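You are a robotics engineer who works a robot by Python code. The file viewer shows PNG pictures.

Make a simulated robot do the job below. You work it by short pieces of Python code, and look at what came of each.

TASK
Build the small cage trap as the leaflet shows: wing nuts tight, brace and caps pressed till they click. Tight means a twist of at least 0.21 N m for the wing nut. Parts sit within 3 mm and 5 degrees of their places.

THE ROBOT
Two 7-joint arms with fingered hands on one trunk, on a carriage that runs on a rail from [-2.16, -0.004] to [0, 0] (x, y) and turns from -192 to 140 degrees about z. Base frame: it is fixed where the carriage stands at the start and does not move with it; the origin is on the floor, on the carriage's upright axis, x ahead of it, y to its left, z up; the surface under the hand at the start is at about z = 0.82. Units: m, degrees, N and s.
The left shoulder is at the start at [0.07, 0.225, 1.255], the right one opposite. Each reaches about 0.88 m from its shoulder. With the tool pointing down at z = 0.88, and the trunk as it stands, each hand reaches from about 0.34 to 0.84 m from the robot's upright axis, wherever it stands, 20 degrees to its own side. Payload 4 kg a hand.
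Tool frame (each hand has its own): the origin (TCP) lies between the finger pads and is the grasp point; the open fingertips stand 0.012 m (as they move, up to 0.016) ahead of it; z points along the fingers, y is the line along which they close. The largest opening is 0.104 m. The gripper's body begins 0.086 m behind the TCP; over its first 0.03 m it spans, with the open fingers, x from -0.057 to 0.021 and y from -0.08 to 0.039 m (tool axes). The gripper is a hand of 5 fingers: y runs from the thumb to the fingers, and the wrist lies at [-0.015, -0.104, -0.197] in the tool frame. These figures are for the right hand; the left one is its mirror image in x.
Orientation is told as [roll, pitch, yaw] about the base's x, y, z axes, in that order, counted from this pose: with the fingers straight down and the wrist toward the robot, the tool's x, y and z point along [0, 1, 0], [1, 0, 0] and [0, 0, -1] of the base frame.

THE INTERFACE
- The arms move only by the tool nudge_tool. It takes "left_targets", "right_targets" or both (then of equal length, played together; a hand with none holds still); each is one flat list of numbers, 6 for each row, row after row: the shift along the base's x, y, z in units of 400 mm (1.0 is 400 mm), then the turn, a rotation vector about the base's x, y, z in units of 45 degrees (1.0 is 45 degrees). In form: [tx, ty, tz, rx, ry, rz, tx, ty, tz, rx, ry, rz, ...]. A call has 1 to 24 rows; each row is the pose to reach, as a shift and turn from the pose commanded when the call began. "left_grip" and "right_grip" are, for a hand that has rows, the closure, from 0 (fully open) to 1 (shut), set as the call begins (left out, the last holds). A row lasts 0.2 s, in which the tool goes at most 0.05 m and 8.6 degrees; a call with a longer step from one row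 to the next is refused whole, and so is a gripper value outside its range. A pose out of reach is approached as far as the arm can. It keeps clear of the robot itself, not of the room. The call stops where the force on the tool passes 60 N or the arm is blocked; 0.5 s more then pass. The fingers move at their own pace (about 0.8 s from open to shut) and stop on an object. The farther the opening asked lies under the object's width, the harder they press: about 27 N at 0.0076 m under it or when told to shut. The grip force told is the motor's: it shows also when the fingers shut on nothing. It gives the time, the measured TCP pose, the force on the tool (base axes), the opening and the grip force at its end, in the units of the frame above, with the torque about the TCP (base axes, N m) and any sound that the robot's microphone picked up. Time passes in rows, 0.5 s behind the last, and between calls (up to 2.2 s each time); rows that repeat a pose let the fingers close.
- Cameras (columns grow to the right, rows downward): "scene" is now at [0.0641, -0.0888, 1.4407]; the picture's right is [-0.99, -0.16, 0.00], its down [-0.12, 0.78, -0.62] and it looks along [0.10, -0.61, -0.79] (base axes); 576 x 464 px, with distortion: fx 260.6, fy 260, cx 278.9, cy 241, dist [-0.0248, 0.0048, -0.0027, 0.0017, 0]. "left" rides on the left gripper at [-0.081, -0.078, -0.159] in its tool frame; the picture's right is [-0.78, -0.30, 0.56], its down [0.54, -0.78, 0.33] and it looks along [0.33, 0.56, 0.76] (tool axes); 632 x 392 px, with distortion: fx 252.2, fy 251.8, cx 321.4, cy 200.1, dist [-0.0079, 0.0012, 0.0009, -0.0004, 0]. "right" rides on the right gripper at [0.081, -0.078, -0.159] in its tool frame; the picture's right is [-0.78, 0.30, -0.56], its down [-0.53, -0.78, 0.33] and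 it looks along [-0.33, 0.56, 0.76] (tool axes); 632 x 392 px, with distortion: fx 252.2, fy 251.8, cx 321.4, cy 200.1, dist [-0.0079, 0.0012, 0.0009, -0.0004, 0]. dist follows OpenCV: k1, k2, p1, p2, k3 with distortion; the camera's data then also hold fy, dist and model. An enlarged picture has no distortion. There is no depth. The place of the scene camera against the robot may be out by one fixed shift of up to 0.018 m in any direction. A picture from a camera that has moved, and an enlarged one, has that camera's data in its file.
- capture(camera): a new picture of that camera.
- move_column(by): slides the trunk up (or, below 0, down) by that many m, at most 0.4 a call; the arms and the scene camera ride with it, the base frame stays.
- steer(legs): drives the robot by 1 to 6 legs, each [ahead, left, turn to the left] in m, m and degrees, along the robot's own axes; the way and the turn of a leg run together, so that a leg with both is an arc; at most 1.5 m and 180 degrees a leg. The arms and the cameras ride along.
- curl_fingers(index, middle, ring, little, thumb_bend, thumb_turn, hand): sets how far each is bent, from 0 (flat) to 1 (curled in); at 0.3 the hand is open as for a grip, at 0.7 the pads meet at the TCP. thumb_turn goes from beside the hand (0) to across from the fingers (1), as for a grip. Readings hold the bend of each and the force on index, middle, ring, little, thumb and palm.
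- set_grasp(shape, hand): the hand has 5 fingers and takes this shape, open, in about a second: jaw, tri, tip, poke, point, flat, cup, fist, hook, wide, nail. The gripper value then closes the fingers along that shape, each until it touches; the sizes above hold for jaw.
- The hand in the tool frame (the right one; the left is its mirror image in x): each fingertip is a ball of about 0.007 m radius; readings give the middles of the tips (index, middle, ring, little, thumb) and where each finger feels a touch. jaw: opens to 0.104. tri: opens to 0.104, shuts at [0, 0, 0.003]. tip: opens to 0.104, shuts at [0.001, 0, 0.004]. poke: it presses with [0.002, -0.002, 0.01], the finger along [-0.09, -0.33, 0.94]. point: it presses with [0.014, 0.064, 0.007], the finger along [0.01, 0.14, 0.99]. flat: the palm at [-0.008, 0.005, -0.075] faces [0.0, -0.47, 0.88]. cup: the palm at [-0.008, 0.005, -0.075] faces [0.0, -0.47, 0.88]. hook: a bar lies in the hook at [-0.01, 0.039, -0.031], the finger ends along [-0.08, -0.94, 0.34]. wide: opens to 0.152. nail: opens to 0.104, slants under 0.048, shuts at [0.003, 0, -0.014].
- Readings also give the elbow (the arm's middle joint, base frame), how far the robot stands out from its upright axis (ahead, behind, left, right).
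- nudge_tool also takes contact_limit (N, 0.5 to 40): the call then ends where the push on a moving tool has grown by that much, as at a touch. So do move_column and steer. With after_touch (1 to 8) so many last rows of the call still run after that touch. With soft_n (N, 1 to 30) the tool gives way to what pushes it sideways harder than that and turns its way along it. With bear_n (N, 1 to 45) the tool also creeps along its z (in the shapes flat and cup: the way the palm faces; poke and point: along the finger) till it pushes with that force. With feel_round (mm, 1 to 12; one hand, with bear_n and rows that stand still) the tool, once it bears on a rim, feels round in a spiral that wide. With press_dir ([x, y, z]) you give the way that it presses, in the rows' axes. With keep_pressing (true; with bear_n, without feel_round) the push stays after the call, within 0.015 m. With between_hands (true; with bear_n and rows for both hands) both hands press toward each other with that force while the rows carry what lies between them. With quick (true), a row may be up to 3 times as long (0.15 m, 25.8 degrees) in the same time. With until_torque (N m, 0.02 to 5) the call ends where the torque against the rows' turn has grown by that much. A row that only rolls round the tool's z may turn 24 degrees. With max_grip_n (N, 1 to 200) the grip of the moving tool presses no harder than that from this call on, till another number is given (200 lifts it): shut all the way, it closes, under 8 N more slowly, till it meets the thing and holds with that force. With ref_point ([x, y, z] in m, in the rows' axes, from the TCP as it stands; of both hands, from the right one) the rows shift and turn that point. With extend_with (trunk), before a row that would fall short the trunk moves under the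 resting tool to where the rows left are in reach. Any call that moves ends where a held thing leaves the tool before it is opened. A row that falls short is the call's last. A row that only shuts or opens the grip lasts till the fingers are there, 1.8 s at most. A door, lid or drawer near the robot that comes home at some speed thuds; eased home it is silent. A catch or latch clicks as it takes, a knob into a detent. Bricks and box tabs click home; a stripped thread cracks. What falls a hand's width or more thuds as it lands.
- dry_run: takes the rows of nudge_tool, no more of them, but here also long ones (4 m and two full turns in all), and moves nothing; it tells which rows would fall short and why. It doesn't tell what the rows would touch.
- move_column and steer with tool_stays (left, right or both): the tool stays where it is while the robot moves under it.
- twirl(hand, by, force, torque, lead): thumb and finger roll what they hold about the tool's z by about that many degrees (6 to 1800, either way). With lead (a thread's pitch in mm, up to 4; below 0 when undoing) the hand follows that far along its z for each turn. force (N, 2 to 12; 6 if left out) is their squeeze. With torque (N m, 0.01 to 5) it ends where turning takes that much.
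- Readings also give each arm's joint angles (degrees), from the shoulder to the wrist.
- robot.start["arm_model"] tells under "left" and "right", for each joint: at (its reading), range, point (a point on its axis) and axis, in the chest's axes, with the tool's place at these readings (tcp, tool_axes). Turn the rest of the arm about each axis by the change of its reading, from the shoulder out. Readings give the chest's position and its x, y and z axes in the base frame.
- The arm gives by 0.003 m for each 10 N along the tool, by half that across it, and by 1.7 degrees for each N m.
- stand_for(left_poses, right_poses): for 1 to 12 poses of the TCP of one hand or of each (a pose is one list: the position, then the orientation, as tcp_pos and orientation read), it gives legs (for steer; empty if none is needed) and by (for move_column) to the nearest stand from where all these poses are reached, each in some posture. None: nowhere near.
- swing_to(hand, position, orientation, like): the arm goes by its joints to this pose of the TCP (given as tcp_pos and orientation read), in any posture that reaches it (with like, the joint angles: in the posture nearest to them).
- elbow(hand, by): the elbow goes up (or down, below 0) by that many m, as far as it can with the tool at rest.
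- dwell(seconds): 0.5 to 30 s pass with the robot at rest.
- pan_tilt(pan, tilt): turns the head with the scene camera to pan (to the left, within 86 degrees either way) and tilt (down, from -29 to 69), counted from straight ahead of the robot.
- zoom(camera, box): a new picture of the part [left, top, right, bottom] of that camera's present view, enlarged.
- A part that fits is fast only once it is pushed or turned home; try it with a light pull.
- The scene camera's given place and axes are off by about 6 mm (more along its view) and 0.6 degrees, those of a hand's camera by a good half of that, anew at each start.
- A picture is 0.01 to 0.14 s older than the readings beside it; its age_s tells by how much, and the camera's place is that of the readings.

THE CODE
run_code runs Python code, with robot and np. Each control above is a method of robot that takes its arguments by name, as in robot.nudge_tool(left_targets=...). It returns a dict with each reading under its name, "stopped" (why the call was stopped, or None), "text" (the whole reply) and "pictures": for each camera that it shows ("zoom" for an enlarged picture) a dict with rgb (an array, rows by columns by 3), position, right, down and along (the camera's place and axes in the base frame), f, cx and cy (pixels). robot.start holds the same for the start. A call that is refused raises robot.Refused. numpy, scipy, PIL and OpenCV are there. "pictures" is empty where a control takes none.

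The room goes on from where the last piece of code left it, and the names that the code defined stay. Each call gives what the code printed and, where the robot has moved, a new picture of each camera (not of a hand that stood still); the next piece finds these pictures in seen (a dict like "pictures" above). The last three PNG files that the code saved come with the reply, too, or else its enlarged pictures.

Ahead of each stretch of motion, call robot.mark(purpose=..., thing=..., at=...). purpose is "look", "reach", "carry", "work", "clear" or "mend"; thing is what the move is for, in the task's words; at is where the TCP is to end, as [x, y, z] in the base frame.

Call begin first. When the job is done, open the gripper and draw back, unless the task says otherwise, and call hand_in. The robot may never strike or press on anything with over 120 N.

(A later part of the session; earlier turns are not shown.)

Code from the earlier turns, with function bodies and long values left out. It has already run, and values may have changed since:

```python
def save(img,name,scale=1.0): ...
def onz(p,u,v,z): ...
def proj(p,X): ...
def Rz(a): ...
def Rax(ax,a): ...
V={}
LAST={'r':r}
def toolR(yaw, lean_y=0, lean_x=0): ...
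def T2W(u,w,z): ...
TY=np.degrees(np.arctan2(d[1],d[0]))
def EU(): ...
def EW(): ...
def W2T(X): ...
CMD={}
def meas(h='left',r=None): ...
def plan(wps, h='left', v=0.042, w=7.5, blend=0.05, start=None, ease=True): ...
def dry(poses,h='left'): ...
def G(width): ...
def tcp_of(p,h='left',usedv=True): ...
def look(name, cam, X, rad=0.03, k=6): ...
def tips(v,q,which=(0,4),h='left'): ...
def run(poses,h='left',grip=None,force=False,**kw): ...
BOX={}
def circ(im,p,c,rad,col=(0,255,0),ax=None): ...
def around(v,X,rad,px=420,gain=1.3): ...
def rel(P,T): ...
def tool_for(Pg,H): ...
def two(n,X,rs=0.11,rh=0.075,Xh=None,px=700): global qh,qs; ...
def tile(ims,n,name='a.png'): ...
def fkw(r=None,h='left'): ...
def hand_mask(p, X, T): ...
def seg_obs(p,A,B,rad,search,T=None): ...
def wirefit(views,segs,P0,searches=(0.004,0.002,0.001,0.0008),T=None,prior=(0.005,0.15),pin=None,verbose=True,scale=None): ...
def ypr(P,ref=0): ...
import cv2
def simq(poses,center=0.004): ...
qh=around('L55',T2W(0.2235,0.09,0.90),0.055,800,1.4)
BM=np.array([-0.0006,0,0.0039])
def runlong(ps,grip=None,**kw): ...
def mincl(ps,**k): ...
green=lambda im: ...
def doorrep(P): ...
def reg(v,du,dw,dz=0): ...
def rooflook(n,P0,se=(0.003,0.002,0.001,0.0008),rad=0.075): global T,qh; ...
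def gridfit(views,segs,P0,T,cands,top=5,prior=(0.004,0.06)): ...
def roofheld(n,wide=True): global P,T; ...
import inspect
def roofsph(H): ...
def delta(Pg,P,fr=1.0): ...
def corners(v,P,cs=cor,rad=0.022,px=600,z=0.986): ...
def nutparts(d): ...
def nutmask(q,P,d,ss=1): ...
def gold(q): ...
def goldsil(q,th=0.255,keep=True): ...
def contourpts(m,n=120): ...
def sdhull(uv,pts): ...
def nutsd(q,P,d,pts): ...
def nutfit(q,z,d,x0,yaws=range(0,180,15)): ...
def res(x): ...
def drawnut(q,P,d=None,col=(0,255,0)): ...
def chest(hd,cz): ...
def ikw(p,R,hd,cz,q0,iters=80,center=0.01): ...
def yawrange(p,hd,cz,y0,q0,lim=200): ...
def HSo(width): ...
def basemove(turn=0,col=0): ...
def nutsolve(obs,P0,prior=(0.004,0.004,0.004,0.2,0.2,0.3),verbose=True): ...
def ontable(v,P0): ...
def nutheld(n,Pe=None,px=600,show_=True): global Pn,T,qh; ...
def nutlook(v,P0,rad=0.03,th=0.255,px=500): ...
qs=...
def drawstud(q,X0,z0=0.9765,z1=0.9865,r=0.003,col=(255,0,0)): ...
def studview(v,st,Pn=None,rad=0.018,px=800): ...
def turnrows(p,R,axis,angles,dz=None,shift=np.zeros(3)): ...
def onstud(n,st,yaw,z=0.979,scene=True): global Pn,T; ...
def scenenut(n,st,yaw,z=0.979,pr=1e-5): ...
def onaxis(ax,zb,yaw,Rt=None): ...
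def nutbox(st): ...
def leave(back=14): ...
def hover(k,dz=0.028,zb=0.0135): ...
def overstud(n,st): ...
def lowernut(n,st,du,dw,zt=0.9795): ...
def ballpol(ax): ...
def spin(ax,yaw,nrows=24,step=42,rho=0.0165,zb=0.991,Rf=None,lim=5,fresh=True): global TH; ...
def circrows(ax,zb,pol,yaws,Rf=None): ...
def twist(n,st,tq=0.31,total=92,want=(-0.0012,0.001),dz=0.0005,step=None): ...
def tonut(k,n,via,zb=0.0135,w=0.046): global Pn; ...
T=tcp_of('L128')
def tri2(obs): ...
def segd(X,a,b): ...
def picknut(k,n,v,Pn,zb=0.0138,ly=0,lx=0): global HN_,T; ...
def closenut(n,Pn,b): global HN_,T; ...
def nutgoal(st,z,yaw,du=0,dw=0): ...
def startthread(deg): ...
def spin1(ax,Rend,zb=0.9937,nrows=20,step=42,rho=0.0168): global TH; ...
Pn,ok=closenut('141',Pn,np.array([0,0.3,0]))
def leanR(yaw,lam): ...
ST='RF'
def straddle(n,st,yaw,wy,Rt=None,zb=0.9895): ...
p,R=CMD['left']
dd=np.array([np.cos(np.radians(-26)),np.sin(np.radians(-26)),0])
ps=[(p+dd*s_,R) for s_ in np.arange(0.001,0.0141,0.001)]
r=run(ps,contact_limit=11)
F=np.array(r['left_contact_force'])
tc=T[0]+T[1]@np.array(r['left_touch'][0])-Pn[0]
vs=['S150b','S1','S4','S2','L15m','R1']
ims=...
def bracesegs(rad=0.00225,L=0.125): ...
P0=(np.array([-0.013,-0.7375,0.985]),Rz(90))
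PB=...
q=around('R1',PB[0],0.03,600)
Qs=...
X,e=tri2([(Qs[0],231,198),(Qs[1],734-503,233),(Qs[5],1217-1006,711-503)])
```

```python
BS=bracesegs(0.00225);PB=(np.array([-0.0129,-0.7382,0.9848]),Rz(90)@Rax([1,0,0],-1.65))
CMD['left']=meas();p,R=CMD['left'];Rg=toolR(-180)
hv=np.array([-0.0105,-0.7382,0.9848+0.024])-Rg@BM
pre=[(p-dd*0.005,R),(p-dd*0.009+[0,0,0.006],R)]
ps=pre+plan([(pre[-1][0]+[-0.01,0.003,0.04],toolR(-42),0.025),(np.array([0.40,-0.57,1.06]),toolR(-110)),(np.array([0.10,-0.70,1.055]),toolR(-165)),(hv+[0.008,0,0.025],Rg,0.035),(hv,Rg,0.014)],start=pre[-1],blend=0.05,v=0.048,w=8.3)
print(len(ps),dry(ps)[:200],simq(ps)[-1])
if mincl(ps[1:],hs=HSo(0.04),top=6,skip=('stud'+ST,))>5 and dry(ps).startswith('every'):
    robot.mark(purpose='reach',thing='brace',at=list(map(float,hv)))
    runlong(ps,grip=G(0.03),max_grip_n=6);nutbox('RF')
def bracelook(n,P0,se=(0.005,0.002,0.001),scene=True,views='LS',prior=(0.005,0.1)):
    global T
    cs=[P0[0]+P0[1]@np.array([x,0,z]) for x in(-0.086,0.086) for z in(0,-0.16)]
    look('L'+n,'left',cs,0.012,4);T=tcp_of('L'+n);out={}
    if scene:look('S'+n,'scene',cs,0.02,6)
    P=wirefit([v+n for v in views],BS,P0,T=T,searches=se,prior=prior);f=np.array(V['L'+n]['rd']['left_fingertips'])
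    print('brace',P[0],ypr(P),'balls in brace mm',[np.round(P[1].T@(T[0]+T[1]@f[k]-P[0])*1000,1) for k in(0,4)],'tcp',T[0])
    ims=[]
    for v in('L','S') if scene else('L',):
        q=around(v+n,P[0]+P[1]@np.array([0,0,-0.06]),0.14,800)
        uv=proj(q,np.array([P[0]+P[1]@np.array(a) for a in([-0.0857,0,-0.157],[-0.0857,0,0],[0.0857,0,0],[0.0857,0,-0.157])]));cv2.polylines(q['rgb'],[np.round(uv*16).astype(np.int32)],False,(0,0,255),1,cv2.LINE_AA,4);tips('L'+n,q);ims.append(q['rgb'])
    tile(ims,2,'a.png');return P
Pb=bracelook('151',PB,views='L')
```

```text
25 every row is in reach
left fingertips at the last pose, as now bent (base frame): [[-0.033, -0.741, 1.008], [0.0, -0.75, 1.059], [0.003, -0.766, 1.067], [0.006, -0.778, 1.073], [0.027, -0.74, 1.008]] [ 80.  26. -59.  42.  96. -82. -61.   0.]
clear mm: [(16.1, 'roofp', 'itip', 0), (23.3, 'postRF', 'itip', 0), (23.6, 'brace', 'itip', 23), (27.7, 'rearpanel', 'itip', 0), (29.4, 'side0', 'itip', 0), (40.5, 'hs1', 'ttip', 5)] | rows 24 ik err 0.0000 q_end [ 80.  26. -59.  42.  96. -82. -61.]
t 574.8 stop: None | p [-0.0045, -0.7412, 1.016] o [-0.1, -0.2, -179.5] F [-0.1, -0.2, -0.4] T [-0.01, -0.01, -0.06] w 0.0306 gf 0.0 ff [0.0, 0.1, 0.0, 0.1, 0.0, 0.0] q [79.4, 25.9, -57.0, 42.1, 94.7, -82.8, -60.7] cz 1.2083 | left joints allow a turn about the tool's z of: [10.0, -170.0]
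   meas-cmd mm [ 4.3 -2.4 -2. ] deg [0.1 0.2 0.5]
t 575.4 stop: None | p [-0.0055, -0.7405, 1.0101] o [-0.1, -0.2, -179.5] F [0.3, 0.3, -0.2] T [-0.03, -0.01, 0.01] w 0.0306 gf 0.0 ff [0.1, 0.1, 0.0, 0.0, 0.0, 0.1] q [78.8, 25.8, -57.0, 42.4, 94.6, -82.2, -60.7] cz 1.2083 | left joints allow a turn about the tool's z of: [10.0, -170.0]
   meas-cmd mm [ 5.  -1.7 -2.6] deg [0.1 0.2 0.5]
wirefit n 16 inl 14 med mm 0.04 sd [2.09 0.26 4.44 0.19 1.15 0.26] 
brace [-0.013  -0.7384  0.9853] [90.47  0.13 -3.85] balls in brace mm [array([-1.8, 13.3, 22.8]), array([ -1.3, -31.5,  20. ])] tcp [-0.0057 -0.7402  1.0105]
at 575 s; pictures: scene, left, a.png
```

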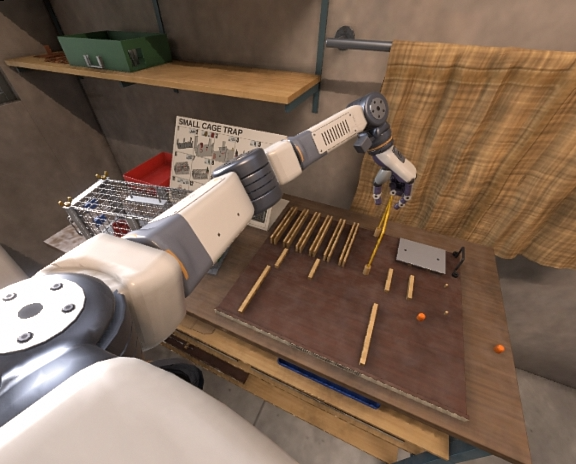

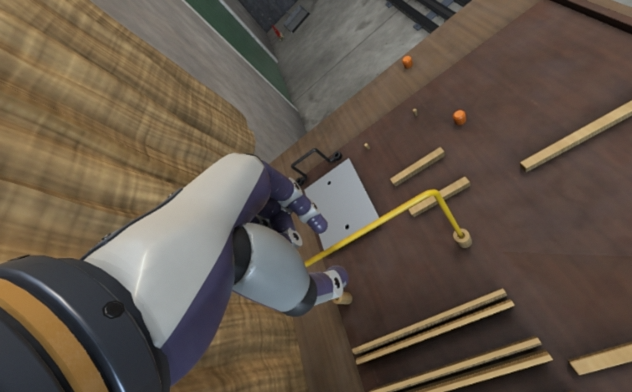

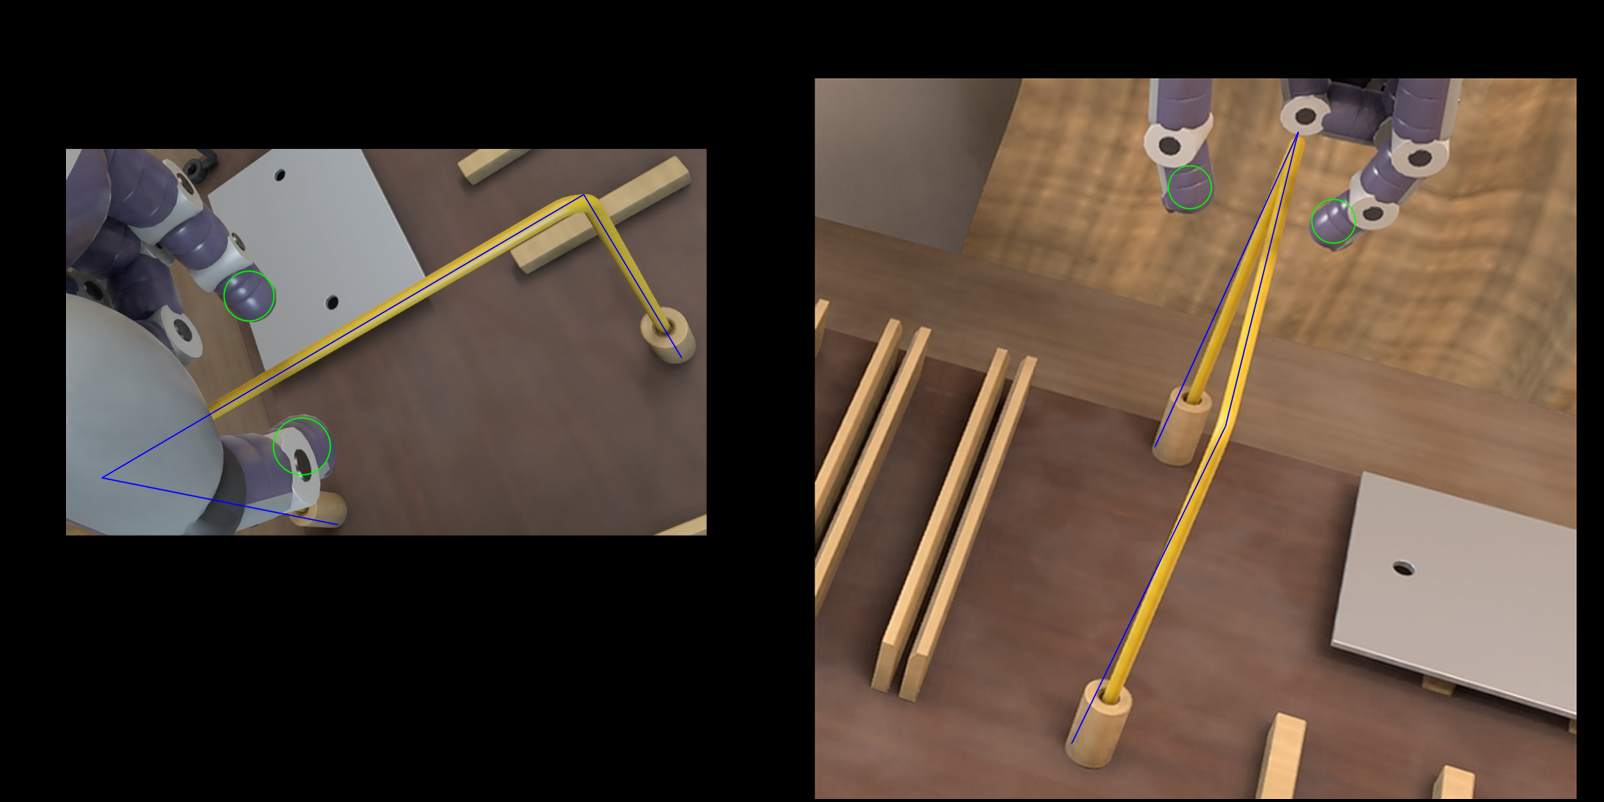

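```python
CMD['left']=((meas()[0]+T[0])/2,CMD['left'][1]);p,R=CMD['left']
tg=np.array([-0.0105,-0.7382,0.9852])-Rg@BM
run(plan([(tg+[0,0,0.012],Rg,0.008),(tg,Rg,0.006)],blend=0.004))
def barcheck(n,P):
    global T
    two(n,P[0],0.04,0.035);T=tcp_of('L'+n);f=np.array(V['L'+n]['rd']['left_fingertips'])
    print('balls in brace mm',[np.round(P[1].T@(T[0]+T[1]@f[k]-P[0])*1000,1) for k in(0,4)],'tcp',T[0],meas()[0],fkw()[0])
    for q in(qs,qh):
        tips('L'+n,q);uv=proj(q,np.array([P[0]+P[1]@np.array([x,0,0]) for x in(-0.08,0.08)]));cv2.polylines(q['rgb'],[np.round(uv*16).astype(np.int32)],False,(0,0,255),1,cv2.LINE_AA,4)
        a,b=proj(q,P[0])[0];cv2.circle(q['rgb'],(int(a),int(b)),3,(255,0,0),-1)
    tile([qs['rgb'],qh['rgb']],2,'a.png')
barcheck('152',PB)
```

```text
t 576.8 stop: None | p [-0.0088, -0.7395, 0.9902] o [-0.1, -0.2, -179.5] F [0.3, 0.1, -0.2] T [0.0, -0.02, 0.02] w 0.0306 gf 0.1 ff [0.0, 0.0, 0.0, 0.1, 0.1, 0.0] q [76.8, 25.5, -56.8, 42.6, 94.0, -80.5, -61.3] cz 1.2083 | left joints allow a turn about the tool's z of: [10.0, -170.0]
   meas-cmd mm [ 1.7 -0.7  1.1] deg [0.1 0.2 0.5]
balls in brace mm [array([-0.9, 18.1,  2.7]), array([ -0. , -26.8,   1.7])] tcp [-0.0089 -0.739   0.9903] [-0.0088 -0.7395  0.9902] [-0.0105 -0.7387  0.99  ]
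at 577 s; pictures: scene, left, a.png
```

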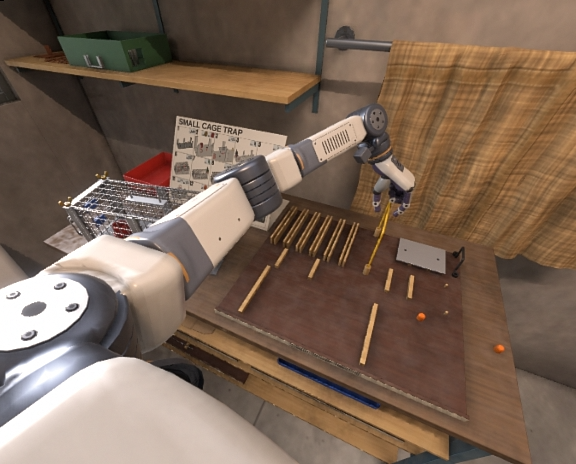

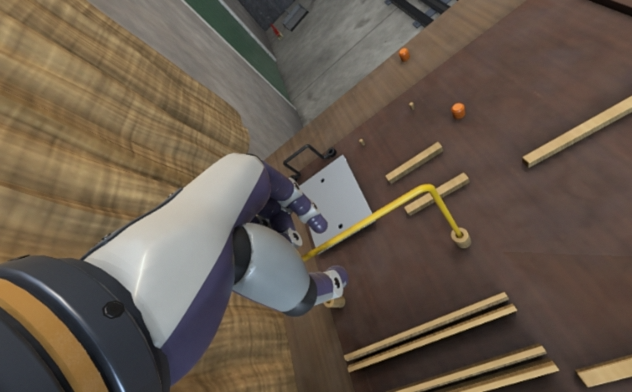

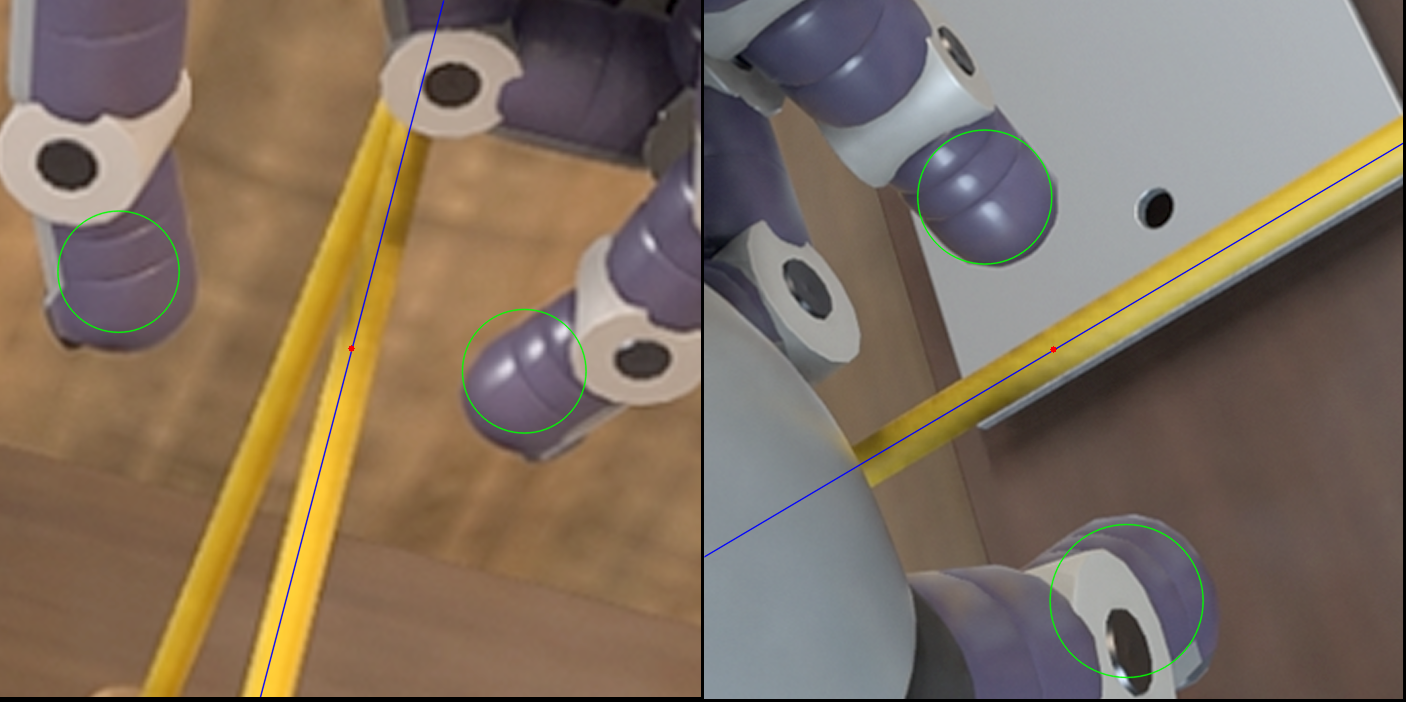

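```python
p,R=CMD['left'];tg=p+[-0.001,0.0003,-0.0015]
run([(tg,R)]*6,grip=1.0,max_grip_n=6);print(LAST['r'].get('left_touch'),LAST['r']['left_fingertips'][::4])
PB2=(np.array([-0.0105,-0.7382,0.9848]),Rz(90));barcheck('153',PB2)
```

```text
t 578.4 stop: None | p [-0.009, -0.7383, 0.9878] o [-0.1, -0.1, -179.5] F [0.4, 0.3, -0.1] T [-0.03, 0.02, -0.04] w 0.0032 gf 6.2 ff [3.9, 0.0, 0.0, 0.0, 3.5, 0.0] q [76.6, 25.6, -56.8, 43.1, 94.0, -80.4, -61.1] cz 1.2083 | left joints allow a turn about the tool's z of: [10.0, -170.0]
   meas-cmd mm [2.5 0.2 0.2] deg [0.1 0.1 0.5]
[[-0.0009, 0.0013, 0.0017], None, None, None, [0.0004, -0.0028, 0.0022]] [[-0.0011, 0.0057, 0.0041], [0.0002, -0.0089, 0.003]]
balls in brace mm [array([0.8, 4.8, 0.1]), array([-0.4, -9.8,  1.1])] tcp [-0.0096 -0.7385  0.9889] [-0.009  -0.7383  0.9878] [-0.0115 -0.7376  0.9892]
at 578 s; pictures: scene, left, a.png
```

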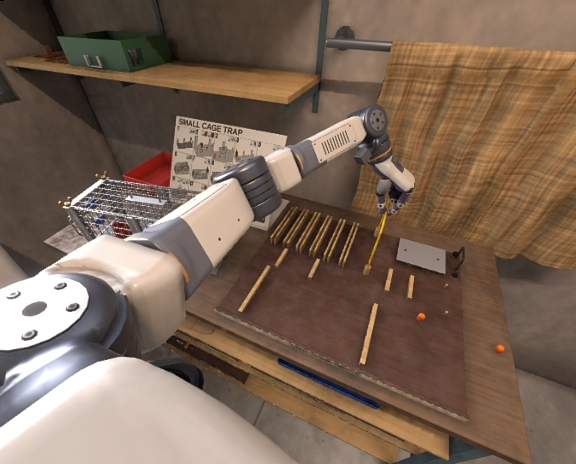

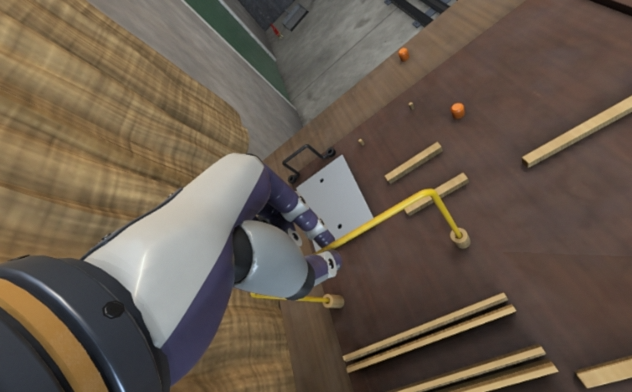

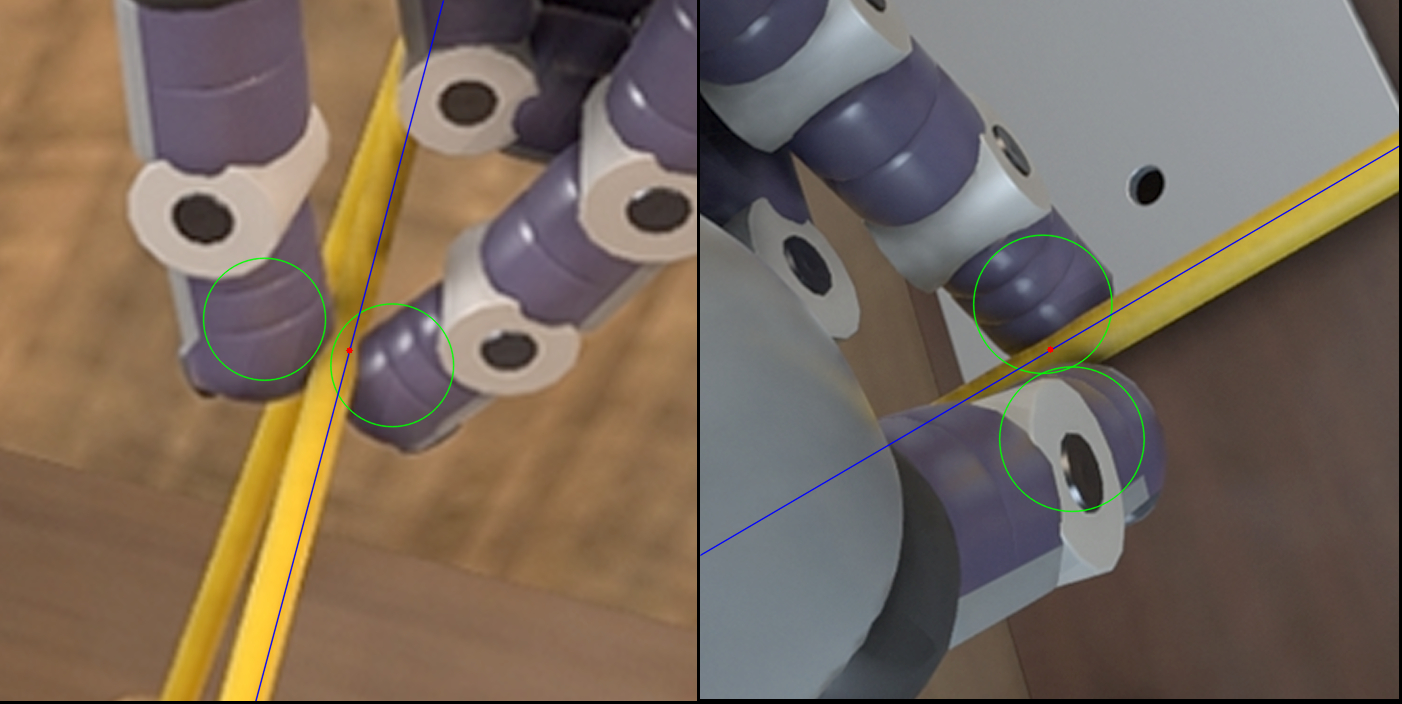

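```python
p,R=CMD['left']
robot.mark(purpose='carry',thing='brace',at=list(map(float,T2W(-0.13,0,1.02))))
run([(p+[0,0,dz],R) for dz in(0.002,0.006,0.011,0.016,0.021,0.026,0.031,0.036,0.041,0.046,0.05)],contact_limit=3.5);print(LAST['r'].get('left_touch'))
BS=bracesegs(0.00225,0.14)
m=meas();P0=(m[0]+m[1]@np.array([0,-0.0008,0.002]),Rz(88));Pb=gridfit
Pb=bracelook('154',P0,se=(0.01,0.004,0.002,0.001))
```

```text
t 581.2 stop: None | p [-0.0099, -0.7386, 1.0384] o [-0.1, -0.2, -179.5] F [0.2, -0.4, -0.7] T [0.0, 0.04, 0.02] w 0.0023 gf 6.0 ff [4.7, 0.1, 0.0, 0.1, 4.6, 0.0] q [81.7, 25.8, -58.1, 42.7, 95.7, -83.7, -58.8] cz 1.2086 | left joints allow a turn about the tool's z of: [10.0, -170.0]
   meas-cmd mm [ 1.6 -0.1  0.8] deg [0.1 0.2 0.5]
[[-0.0007, 0.002, 0.002], None, None, None, [0.0005, -0.0025, 0.001]]
wirefit n 39 inl 37 med mm 0.04 sd [0.07 0.18 0.28 0.13 0.06 0.04] 
brace [-0.0093 -0.7393  1.0338] [87.55 -0.9  -0.09] balls in brace mm [array([1.2, 5.2, 0.5]), array([ 0.6, -9.4,  1.5])] tcp [-0.0088 -0.7389  1.0384]
at 581 s; pictures: scene, left, a.png
```

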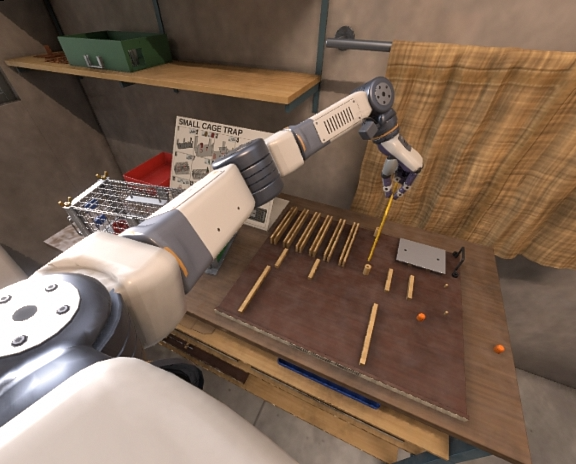

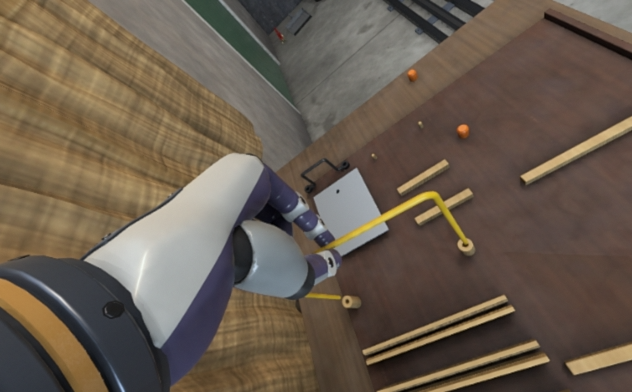

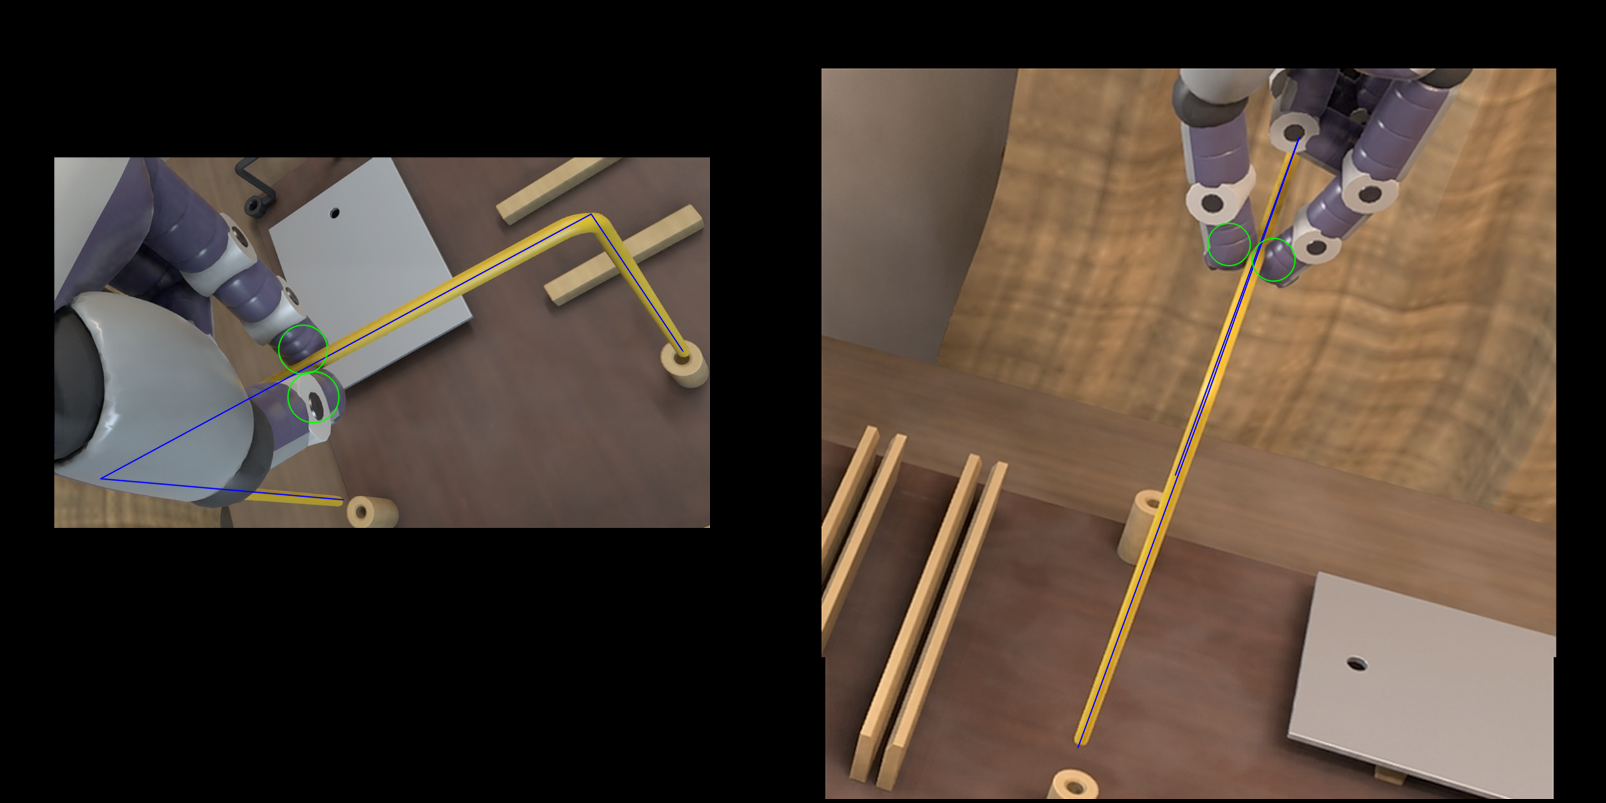

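```python
HB=rel(Pb,T);BOX.pop('brace',None)
bp=np.array([[x,0,0] for x in np.linspace(-.0857,.0857,15)]+[[s*0.0857,0,z] for s in(-1,1) for z in np.linspace(-0.01,-0.154,20)]);BSP=np.c_[bp@HB[1].T+HB[0],np.full(len(bp),0.00225)]
def bgoal(p,yaw):return tool_for((np.array(p,float),Rz(yaw)),HB)
CMD['left']=(T[0].copy(),CMD['left'][1]);Rfix=CMD['left'][1]@T[1].T
def wp(p,yaw,v=None):
    t=bgoal(p,yaw);return (t[0],Rfix@t[1])+((v,) if v else ())
ps=plan([wp([0.02,-0.715,1.13],90,0.03),wp([0.28,-0.60,1.185],98,0.038),wp(T2W(-0.13,0,1.185),TY+90,0.034),wp(T2W(-0.13,0,1.035),TY+90,0.02)],blend=0.028)
print(len(ps),dry(ps)[:200],simq(ps)[::5])
if mincl(ps,extra=BSP,hs=HSo(0.004),top=6)>0.5 and dry(ps).startswith('every'):
    runlong(ps)
    m=meas();Pb=bracelook('155',(m[0]+m[1]@HB[0],m[1]@HB[1]),se=(0.008,0.003,0.0015,0.001));print(W2T(Pb[0]),ypr(Pb,TY+90),[W2T(Pb[0]+Pb[1]@np.array([s*0.0857,0,-0.156])) for s in(1,-1)])
```

```text
26 every row is in reach
left fingertips at the last pose, as now bent (base frame): [[0.474, -0.547, 1.036], [0.485, -0.553, 1.098], [0.491, -0.569, 1.105], [0.495, -0.579, 1.11], [0.488, -0.545, 1.037] [[  82.   27.  -58.   44.   96.  -85.  -58.    0.]
 [  86.   45.  -56.   67.  101.  -91.  -44.    0.]
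 [  86.   70.  -52.   80.  112.  -98.  -45.    0.]
 [  87.   84.  -52.   71.  115. -108.  -61.    0.]
 [  80.   93.  -60.   68.  120. -101.  -75.    0.]
 [  73.   96.  -70.   71.  128.  -87.  -83.    0.]]
clear mm: [(0.6, 'roofp', 'part', 20), (9.1, 'side3', 'part', 25), (9.6, 'side1', 'part', 25), (32.6, 'nutFN', 'part', 16), (33.0, 'nutFF', 'part', 16), (39.2, 'studFN', 'part', 15)] | rows 26 ik err 0.0000 q_end [ 73.  96. -70.  71. 128. -87. -83.]
t 586.5 stop: None | p [0.4815, -0.5507, 1.0618] o [0.6, -0.4, -165.6] F [0.2, 0.1, 0.1] T [0.0, 0.01, -0.01] w 0.0021 gf 6.0 ff [4.4, 0.0, 0.1, 0.1, 4.3, 0.1] q [62.2, 95.3, -56.5, 69.6, 127.3, -90.5, -81.5] cz 1.2054 | left joints allow a turn about the tool's z of: [30.0, -160.0]
   meas-cmd mm [ 0.6 -3.7 -0.3] deg [0.27 0.31 0.07]
t 587.3 stop: None | p [0.4788, -0.5486, 1.0396] o [0.8, -0.3, -165.5] F [-0.4, 1.0, -0.8] T [-0.01, -0.01, 0.01] w 0.0021 gf 6.1 ff [4.4, 0.0, 0.0, 0.0, 4.3, 0.0] q [60.3, 96.4, -59.7, 71.1, 129.7, -86.5, -83.8] cz 1.2053 | left joints allow a turn about the tool's z of: [40.0, -240.0]
   meas-cmd mm [-2.1 -1.6  0. ] deg [0.1  0.16 0.17]
wirefit n 36 inl 20 med mm 0.27 sd [0.12 0.25 0.21 0.17 0.12 0.07] 
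brace [ 0.4795 -0.5478  1.0382] [100.62  -1.84   2.04] balls in brace mm [array([-0.6,  5.6, -1.3]), array([-0.8, -8. ,  2.1])] tcp [ 0.4799 -0.549   1.0412]
[-0.1309 -0.0001  1.0382] [-1.26 -1.84  2.04] [array([-0.1345,  0.0906,  0.8851]), array([-0.1382, -0.0806,  0.8796])]
at 587 s; pictures: scene, left, a.png
```

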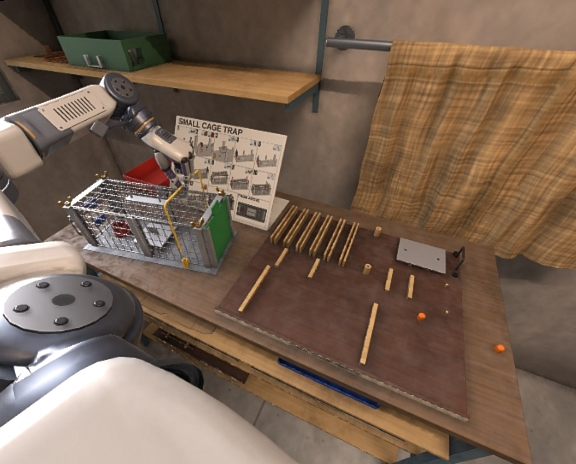

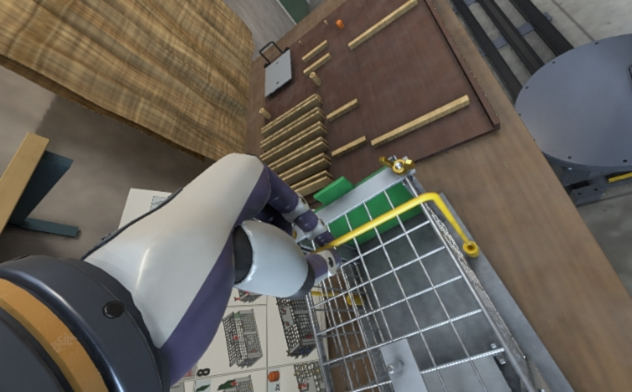

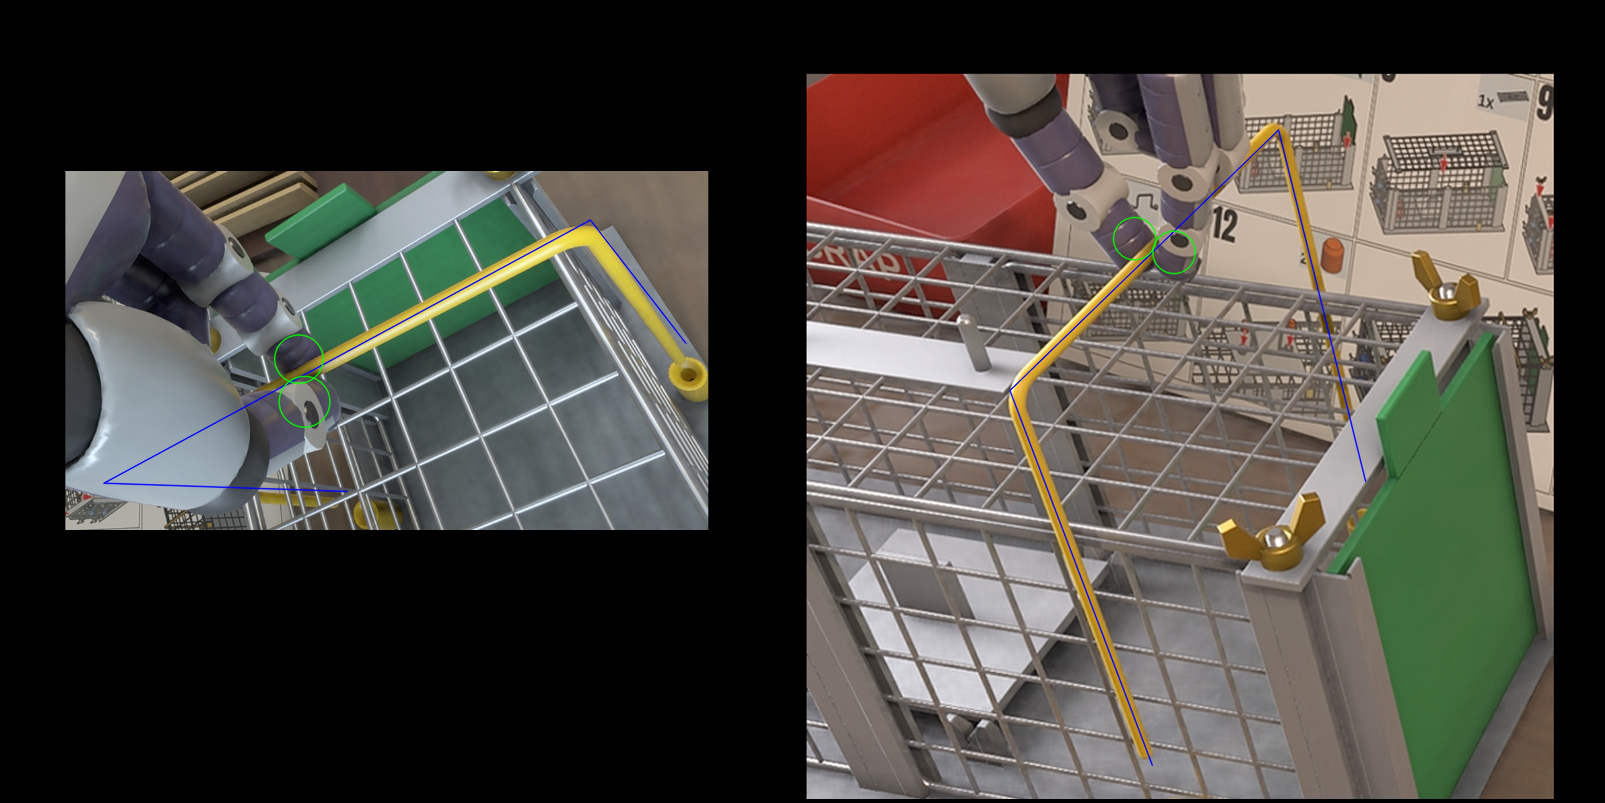

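```python
_seg0=seg_obs
def seg_y(p,A,B,rad,search,T=None):
    mid=(A+B)/2;o=p['position'];dv=mid-o;n=np.cross(B-A,dv);sn=np.linalg.norm(n)/np.linalg.norm(dv)/np.linalg.norm(B-A);n/=np.linalg.norm(n)
    if sn<0.2:return None
    st=0.0001;s=np.arange(-search-rad-0.002,search+rad+0.002,st);tt=np.linspace(0,1,14)
    X=(A+np.outer(tt,B-A))[:,None,:]+s[None,:,None]*n-o;z=X@p['along']
    u=(X@p['right']/z*p['f']+p['cx']).astype(np.float32);v=(X@p['down']/z*p['f']+p['cy']).astype(np.float32)
    if u.min()<3 or v.min()<3 or u.max()>p['rgb'].shape[1]-4 or v.max()>p['rgb'].shape[0]-4:return None
    im=cv2.remap(p['rgb'],u,v,cv2.INTER_LINEAR).astype(np.float32)
    if (im.sum(2)==0).any():return None
    g=np.percentile(np.minimum(im[...,0]-im[...,2],(im[...,1]-im[...,2])*1.6)/(im[...,0]+20),65,axis=0)
    m=np.clip((g-0.25)/0.15,0,1);k=int(round(rad/st));ker=np.r_[-np.ones(12),np.zeros(4),np.ones(2*k-7),np.zeros(4),-np.ones(12)]
    sc=np.convolve(m,ker,'same')/(2*k-7);i=sc.argmax()
    if sc[i]<0.7:return None
    lo,hi=max(0,i-k-10),min(len(s),i+k+11);c=(m[lo:hi]*s[lo:hi]).sum()/m[lo:hi].sum()
    return o,mid+n*c,0.25
def yfit(views,P0,se=(0.01,0.004,0.002),prior=(0.005,0.1)):
    global seg_obs
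    seg_obs=seg_y
    try:return wirefit(views,BS,P0,searches=se,prior=prior)
    finally:seg_obs=_seg0
def bracelook(n,P0,se=(0.01,0.004,0.002),take=True):
    global T
    cs=[P0[0]+P0[1]@np.array([x,0,z]) for x in(-0.086,0.086) for z in(0,-0.16)]+[T2W(-0.13,w,0.84) for w in(-0.086,0.086)]
    if take:look('L'+n,'left',cs,0.015,5);look('S'+n,'scene',cs,0.02,6)
    T=tcp_of('L'+n);P=yfit(['L'+n,'S'+n],P0,se);f=np.array(V['L'+n]['rd']['left_fingertips'])
    ft=[P[0]+P[1]@np.array([s*0.0857,0,-0.156]) for s in(1,-1)]
    print('brace',W2T(P[0]),ypr(P,TY+90),'feet',[W2T(x) for x in ft],'balls in brace mm',[np.round(P[1].T@(T[0]+T[1]@f[k]-P[0])*1000,1) for k in(0,4)])
    ims=[]
    for v,c,rad in(('L',ft[0],0.035),('L',ft[1],0.035),('S',ft[0],0.04),('S',P[0]+[0,0,-0.06],0.14)):
        q=around(v+n,c,rad,600)
        uv=proj(q,np.array([P[0]+P[1]@np.array(a) for a in([-0.0857,0,-0.156],[-0.0857,0,0],[0.0857,0,0],[0.0857,0,-0.156])]));cv2.polylines(q['rgb'],[np.round(uv*16).astype(np.int32)],False,(0,0,255),1,cv2.LINE_AA,4)
        for w in(0.086,-0.086):circ(q['rgb'],q,T2W(-0.1301,w,0.8522),0.0075,(255,0,0))
        ims.append(q['rgb'])
    tile(ims,2,'a.png');return P
m=meas();Pb=bracelook('155',(m[0]+m[1]@HB[0],m[1]@HB[1]))
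```

```text
wirefit n 36 inl 31 med mm 0.14 sd [0.11 0.13 0.13 0.08 0.08 0.05] 
brace [-0.1308 -0.0017  1.0389] [-1.65 -0.41  0.18] feet [array([-0.1288,  0.0851,  0.8835]), array([-0.1337, -0.0863,  0.8822])] balls in brace mm [array([ 1. ,  5.8, -1.8]), array([ 0.9, -7.9,  1.2])]
at 587 s; pictures: a.png
```

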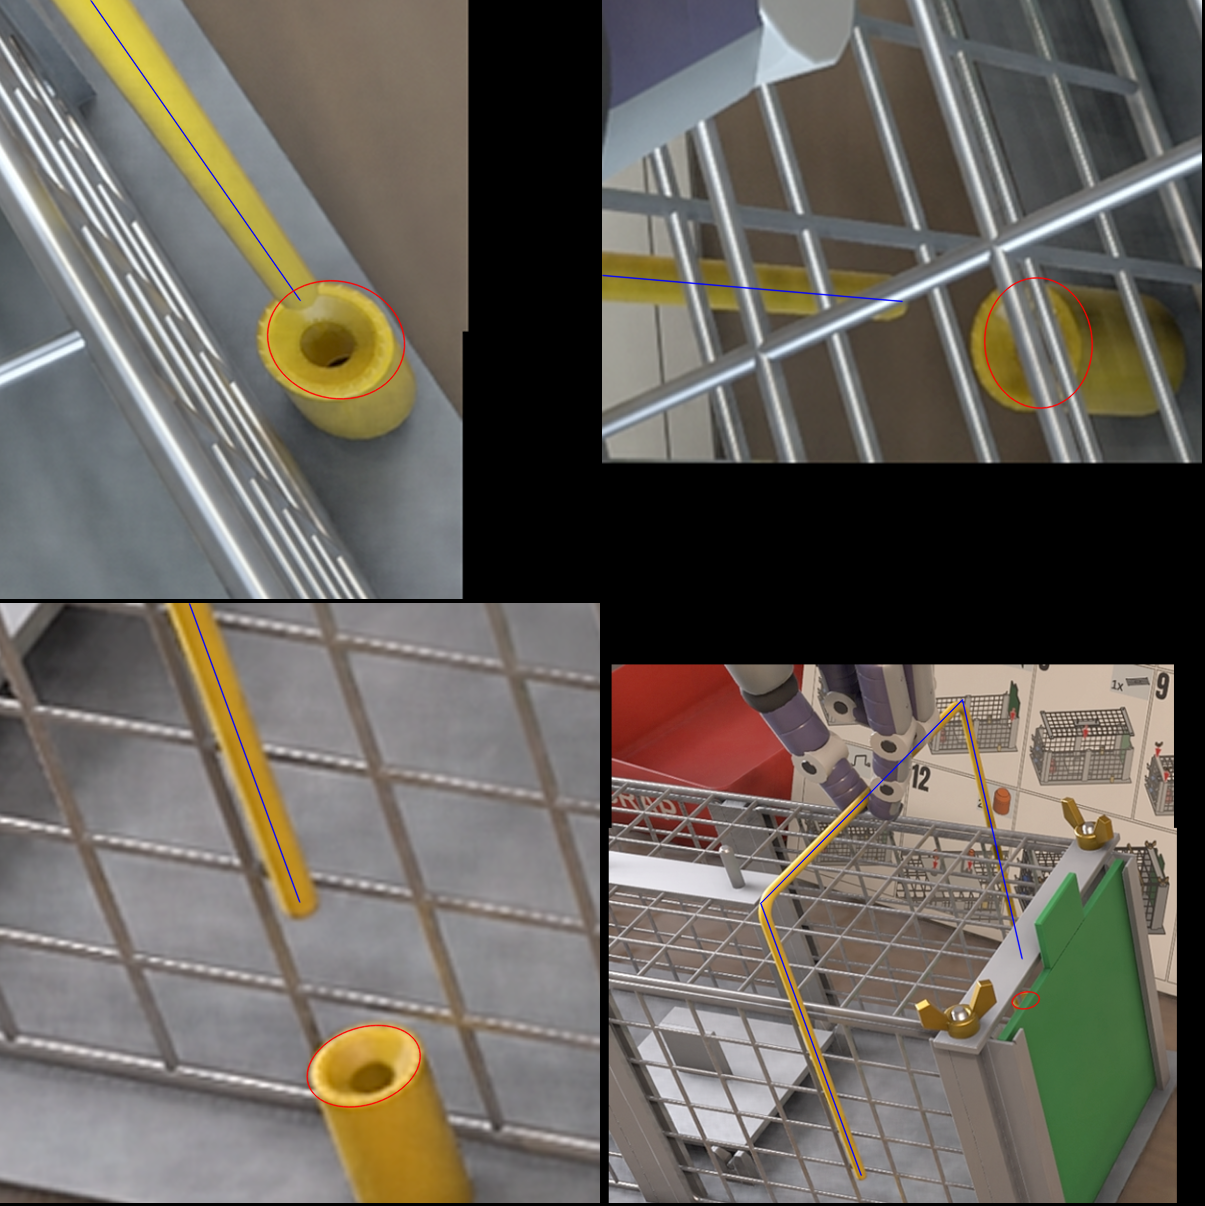

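```python
HB=rel(Pb,T)
tg=delta((T2W(-0.1293,-0.0015,1.0389),Rz(1.6)@Pb[1]),Pb)
ps=[(tg[0]+[0,0,-dz],tg[1]) for dz in(0.003,0.008,0.013,0.018,0.022)]
run(ps)
m=meas();Pb=bracelook('156',(m[0]+m[1]@HB[0],m[1]@HB[1]))
```

```text
t 588.8 stop: None | p [0.4819, -0.5457, 1.0169] o [0.8, -0.3, -163.6] F [0.0, 0.7, -0.8] T [-0.01, -0.04, 0.05] w 0.002 gf 5.8 ff [4.4, 0.0, 0.1, 0.0, 4.3, 0.0] q [58.6, 97.5, -63.2, 72.2, 132.3, -81.7, -85.3] cz 1.2053 | left joints allow a turn about the tool's z of: [50.0, -70.0]
   meas-cmd mm [-0.4  0.7 -0.7] deg [0.09 0.16 0.47]
wirefit n 35 inl 30 med mm 0.06 sd [0.09 0.12 0.12 0.08 0.08 0.05] 
brace [-0.1283  0.0013  1.0155] [-0.1  -0.71  1.48] feet [array([-0.1322,  0.0889,  0.8606]), array([-0.1325, -0.0825,  0.8585])] balls in brace mm [array([ 1.3,  5.6, -2.5]), array([ 1.3, -8. ,  0.7])]
at 589 s; pictures: scene, left, a.png
```

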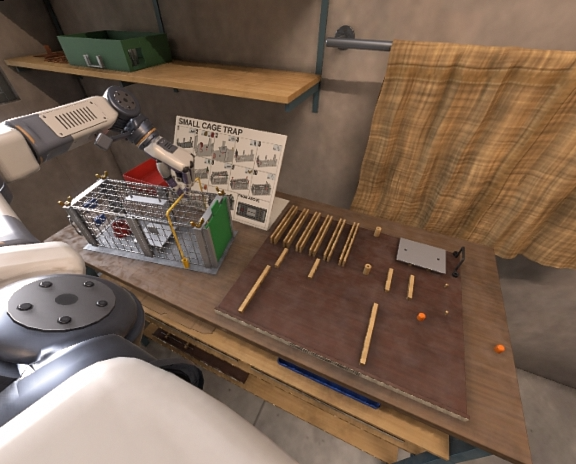

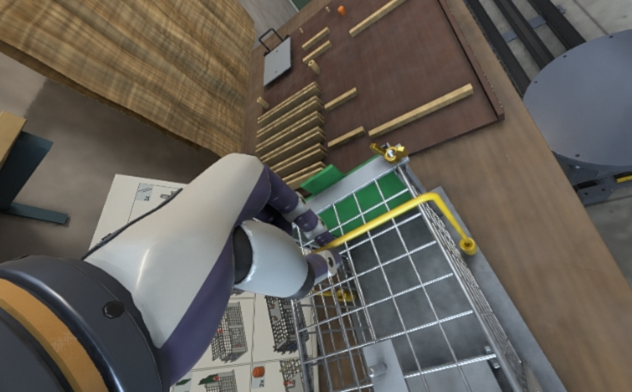

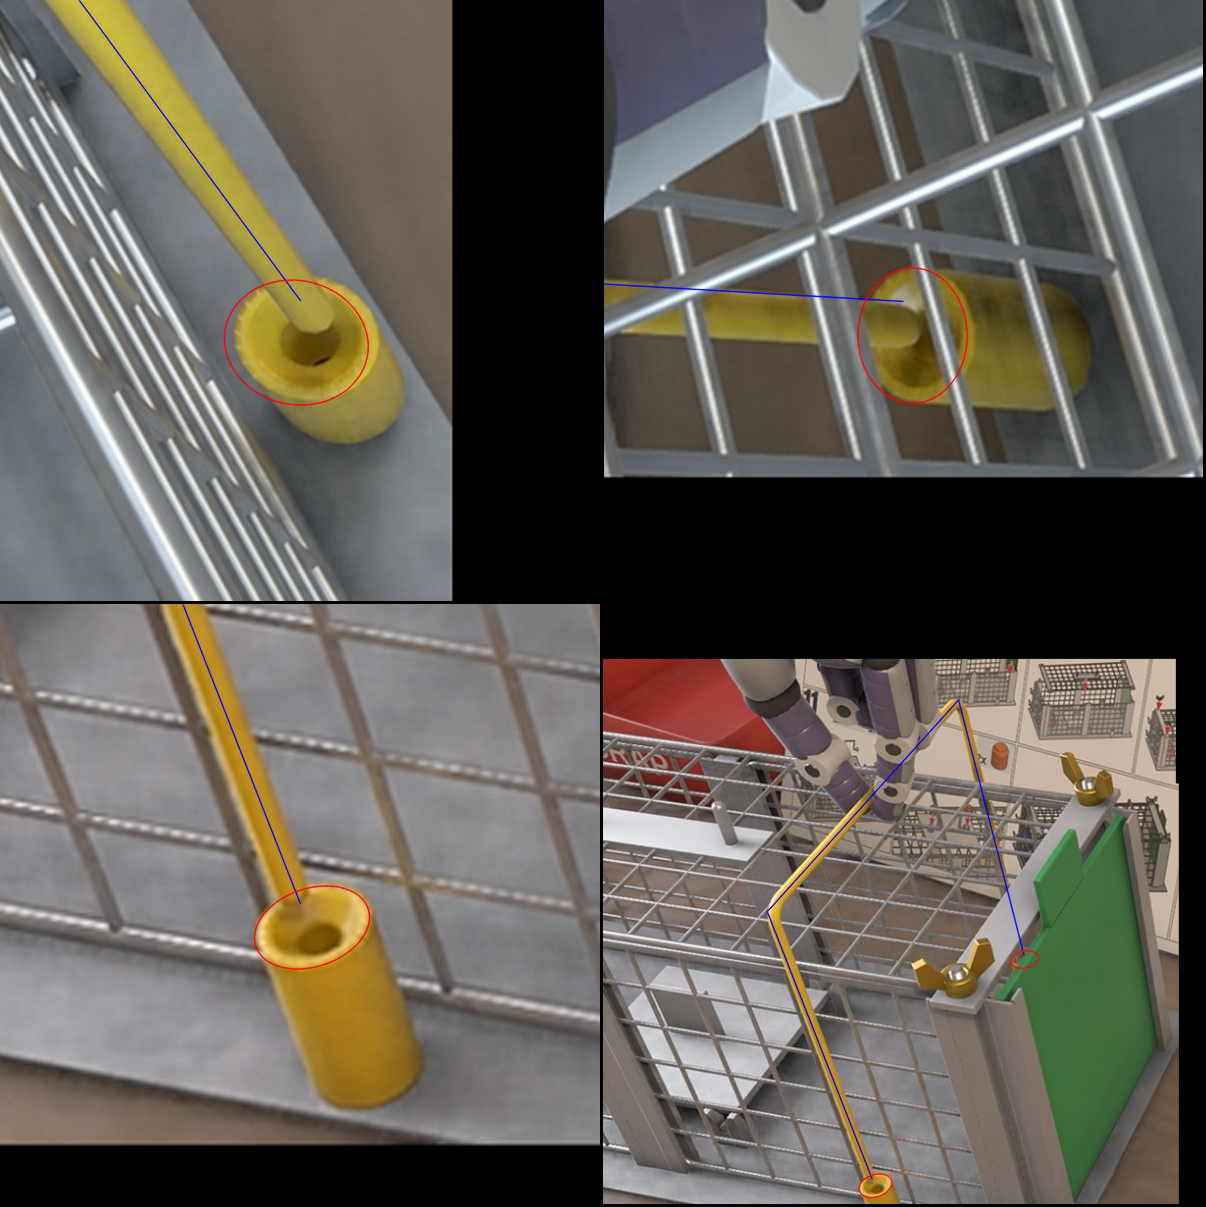

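```python
p,R=CMD['left'];p1=p-0.0014*EW()-0.0003*EU()
r=run([(p1+[0,0,-dz],R) for dz in(0.002,0.005,0.008,0.011,0.014,0.017,0.020,0.0225,0.0245)],contact_limit=2.2);print(r.get('left_touch'))
m=meas();Pb=bracelook('157',(m[0]+m[1]@HB[0],Rz(TY+90)),se=(0.004,0.002))
```

```text
t 590.9 stop: None | p [0.4818, -0.5479, 0.993] o [0.8, -0.3, -163.6] F [-0.3, -1.0, -1.0] T [0.03, -0.01, -0.01] w 0.002 gf 5.8 ff [4.4, 0.0, 0.1, 0.0, 4.2, 0.0] q [57.1, 96.9, -65.8, 71.8, 133.8, -78.7, -87.8] cz 1.2053 | left joints allow a turn about the tool's z of: [50.0, -70.0]
   meas-cmd mm [-0.5 -0.  -0.1] deg [0.09 0.16 0.47]
[[-0.0012, 0.0021, 0.0011], None, None, None, [-0.0012, -0.0025, 0.0014]]
wirefit n 29 inl 22 med mm 0.17 sd [0.11 0.14 0.16 0.12 0.1  0.06] 
brace [-0.1296 -0.0004  0.992 ] [ 0.45 -0.44  0.49] feet [array([-0.1316,  0.0865,  0.8367]), array([-0.1303, -0.0849,  0.8354])] balls in brace mm [array([ 1.2,  5.4, -1.8]), array([ 1.1, -8.2,  1.2])]
at 592 s; pictures: scene, left, a.png
```

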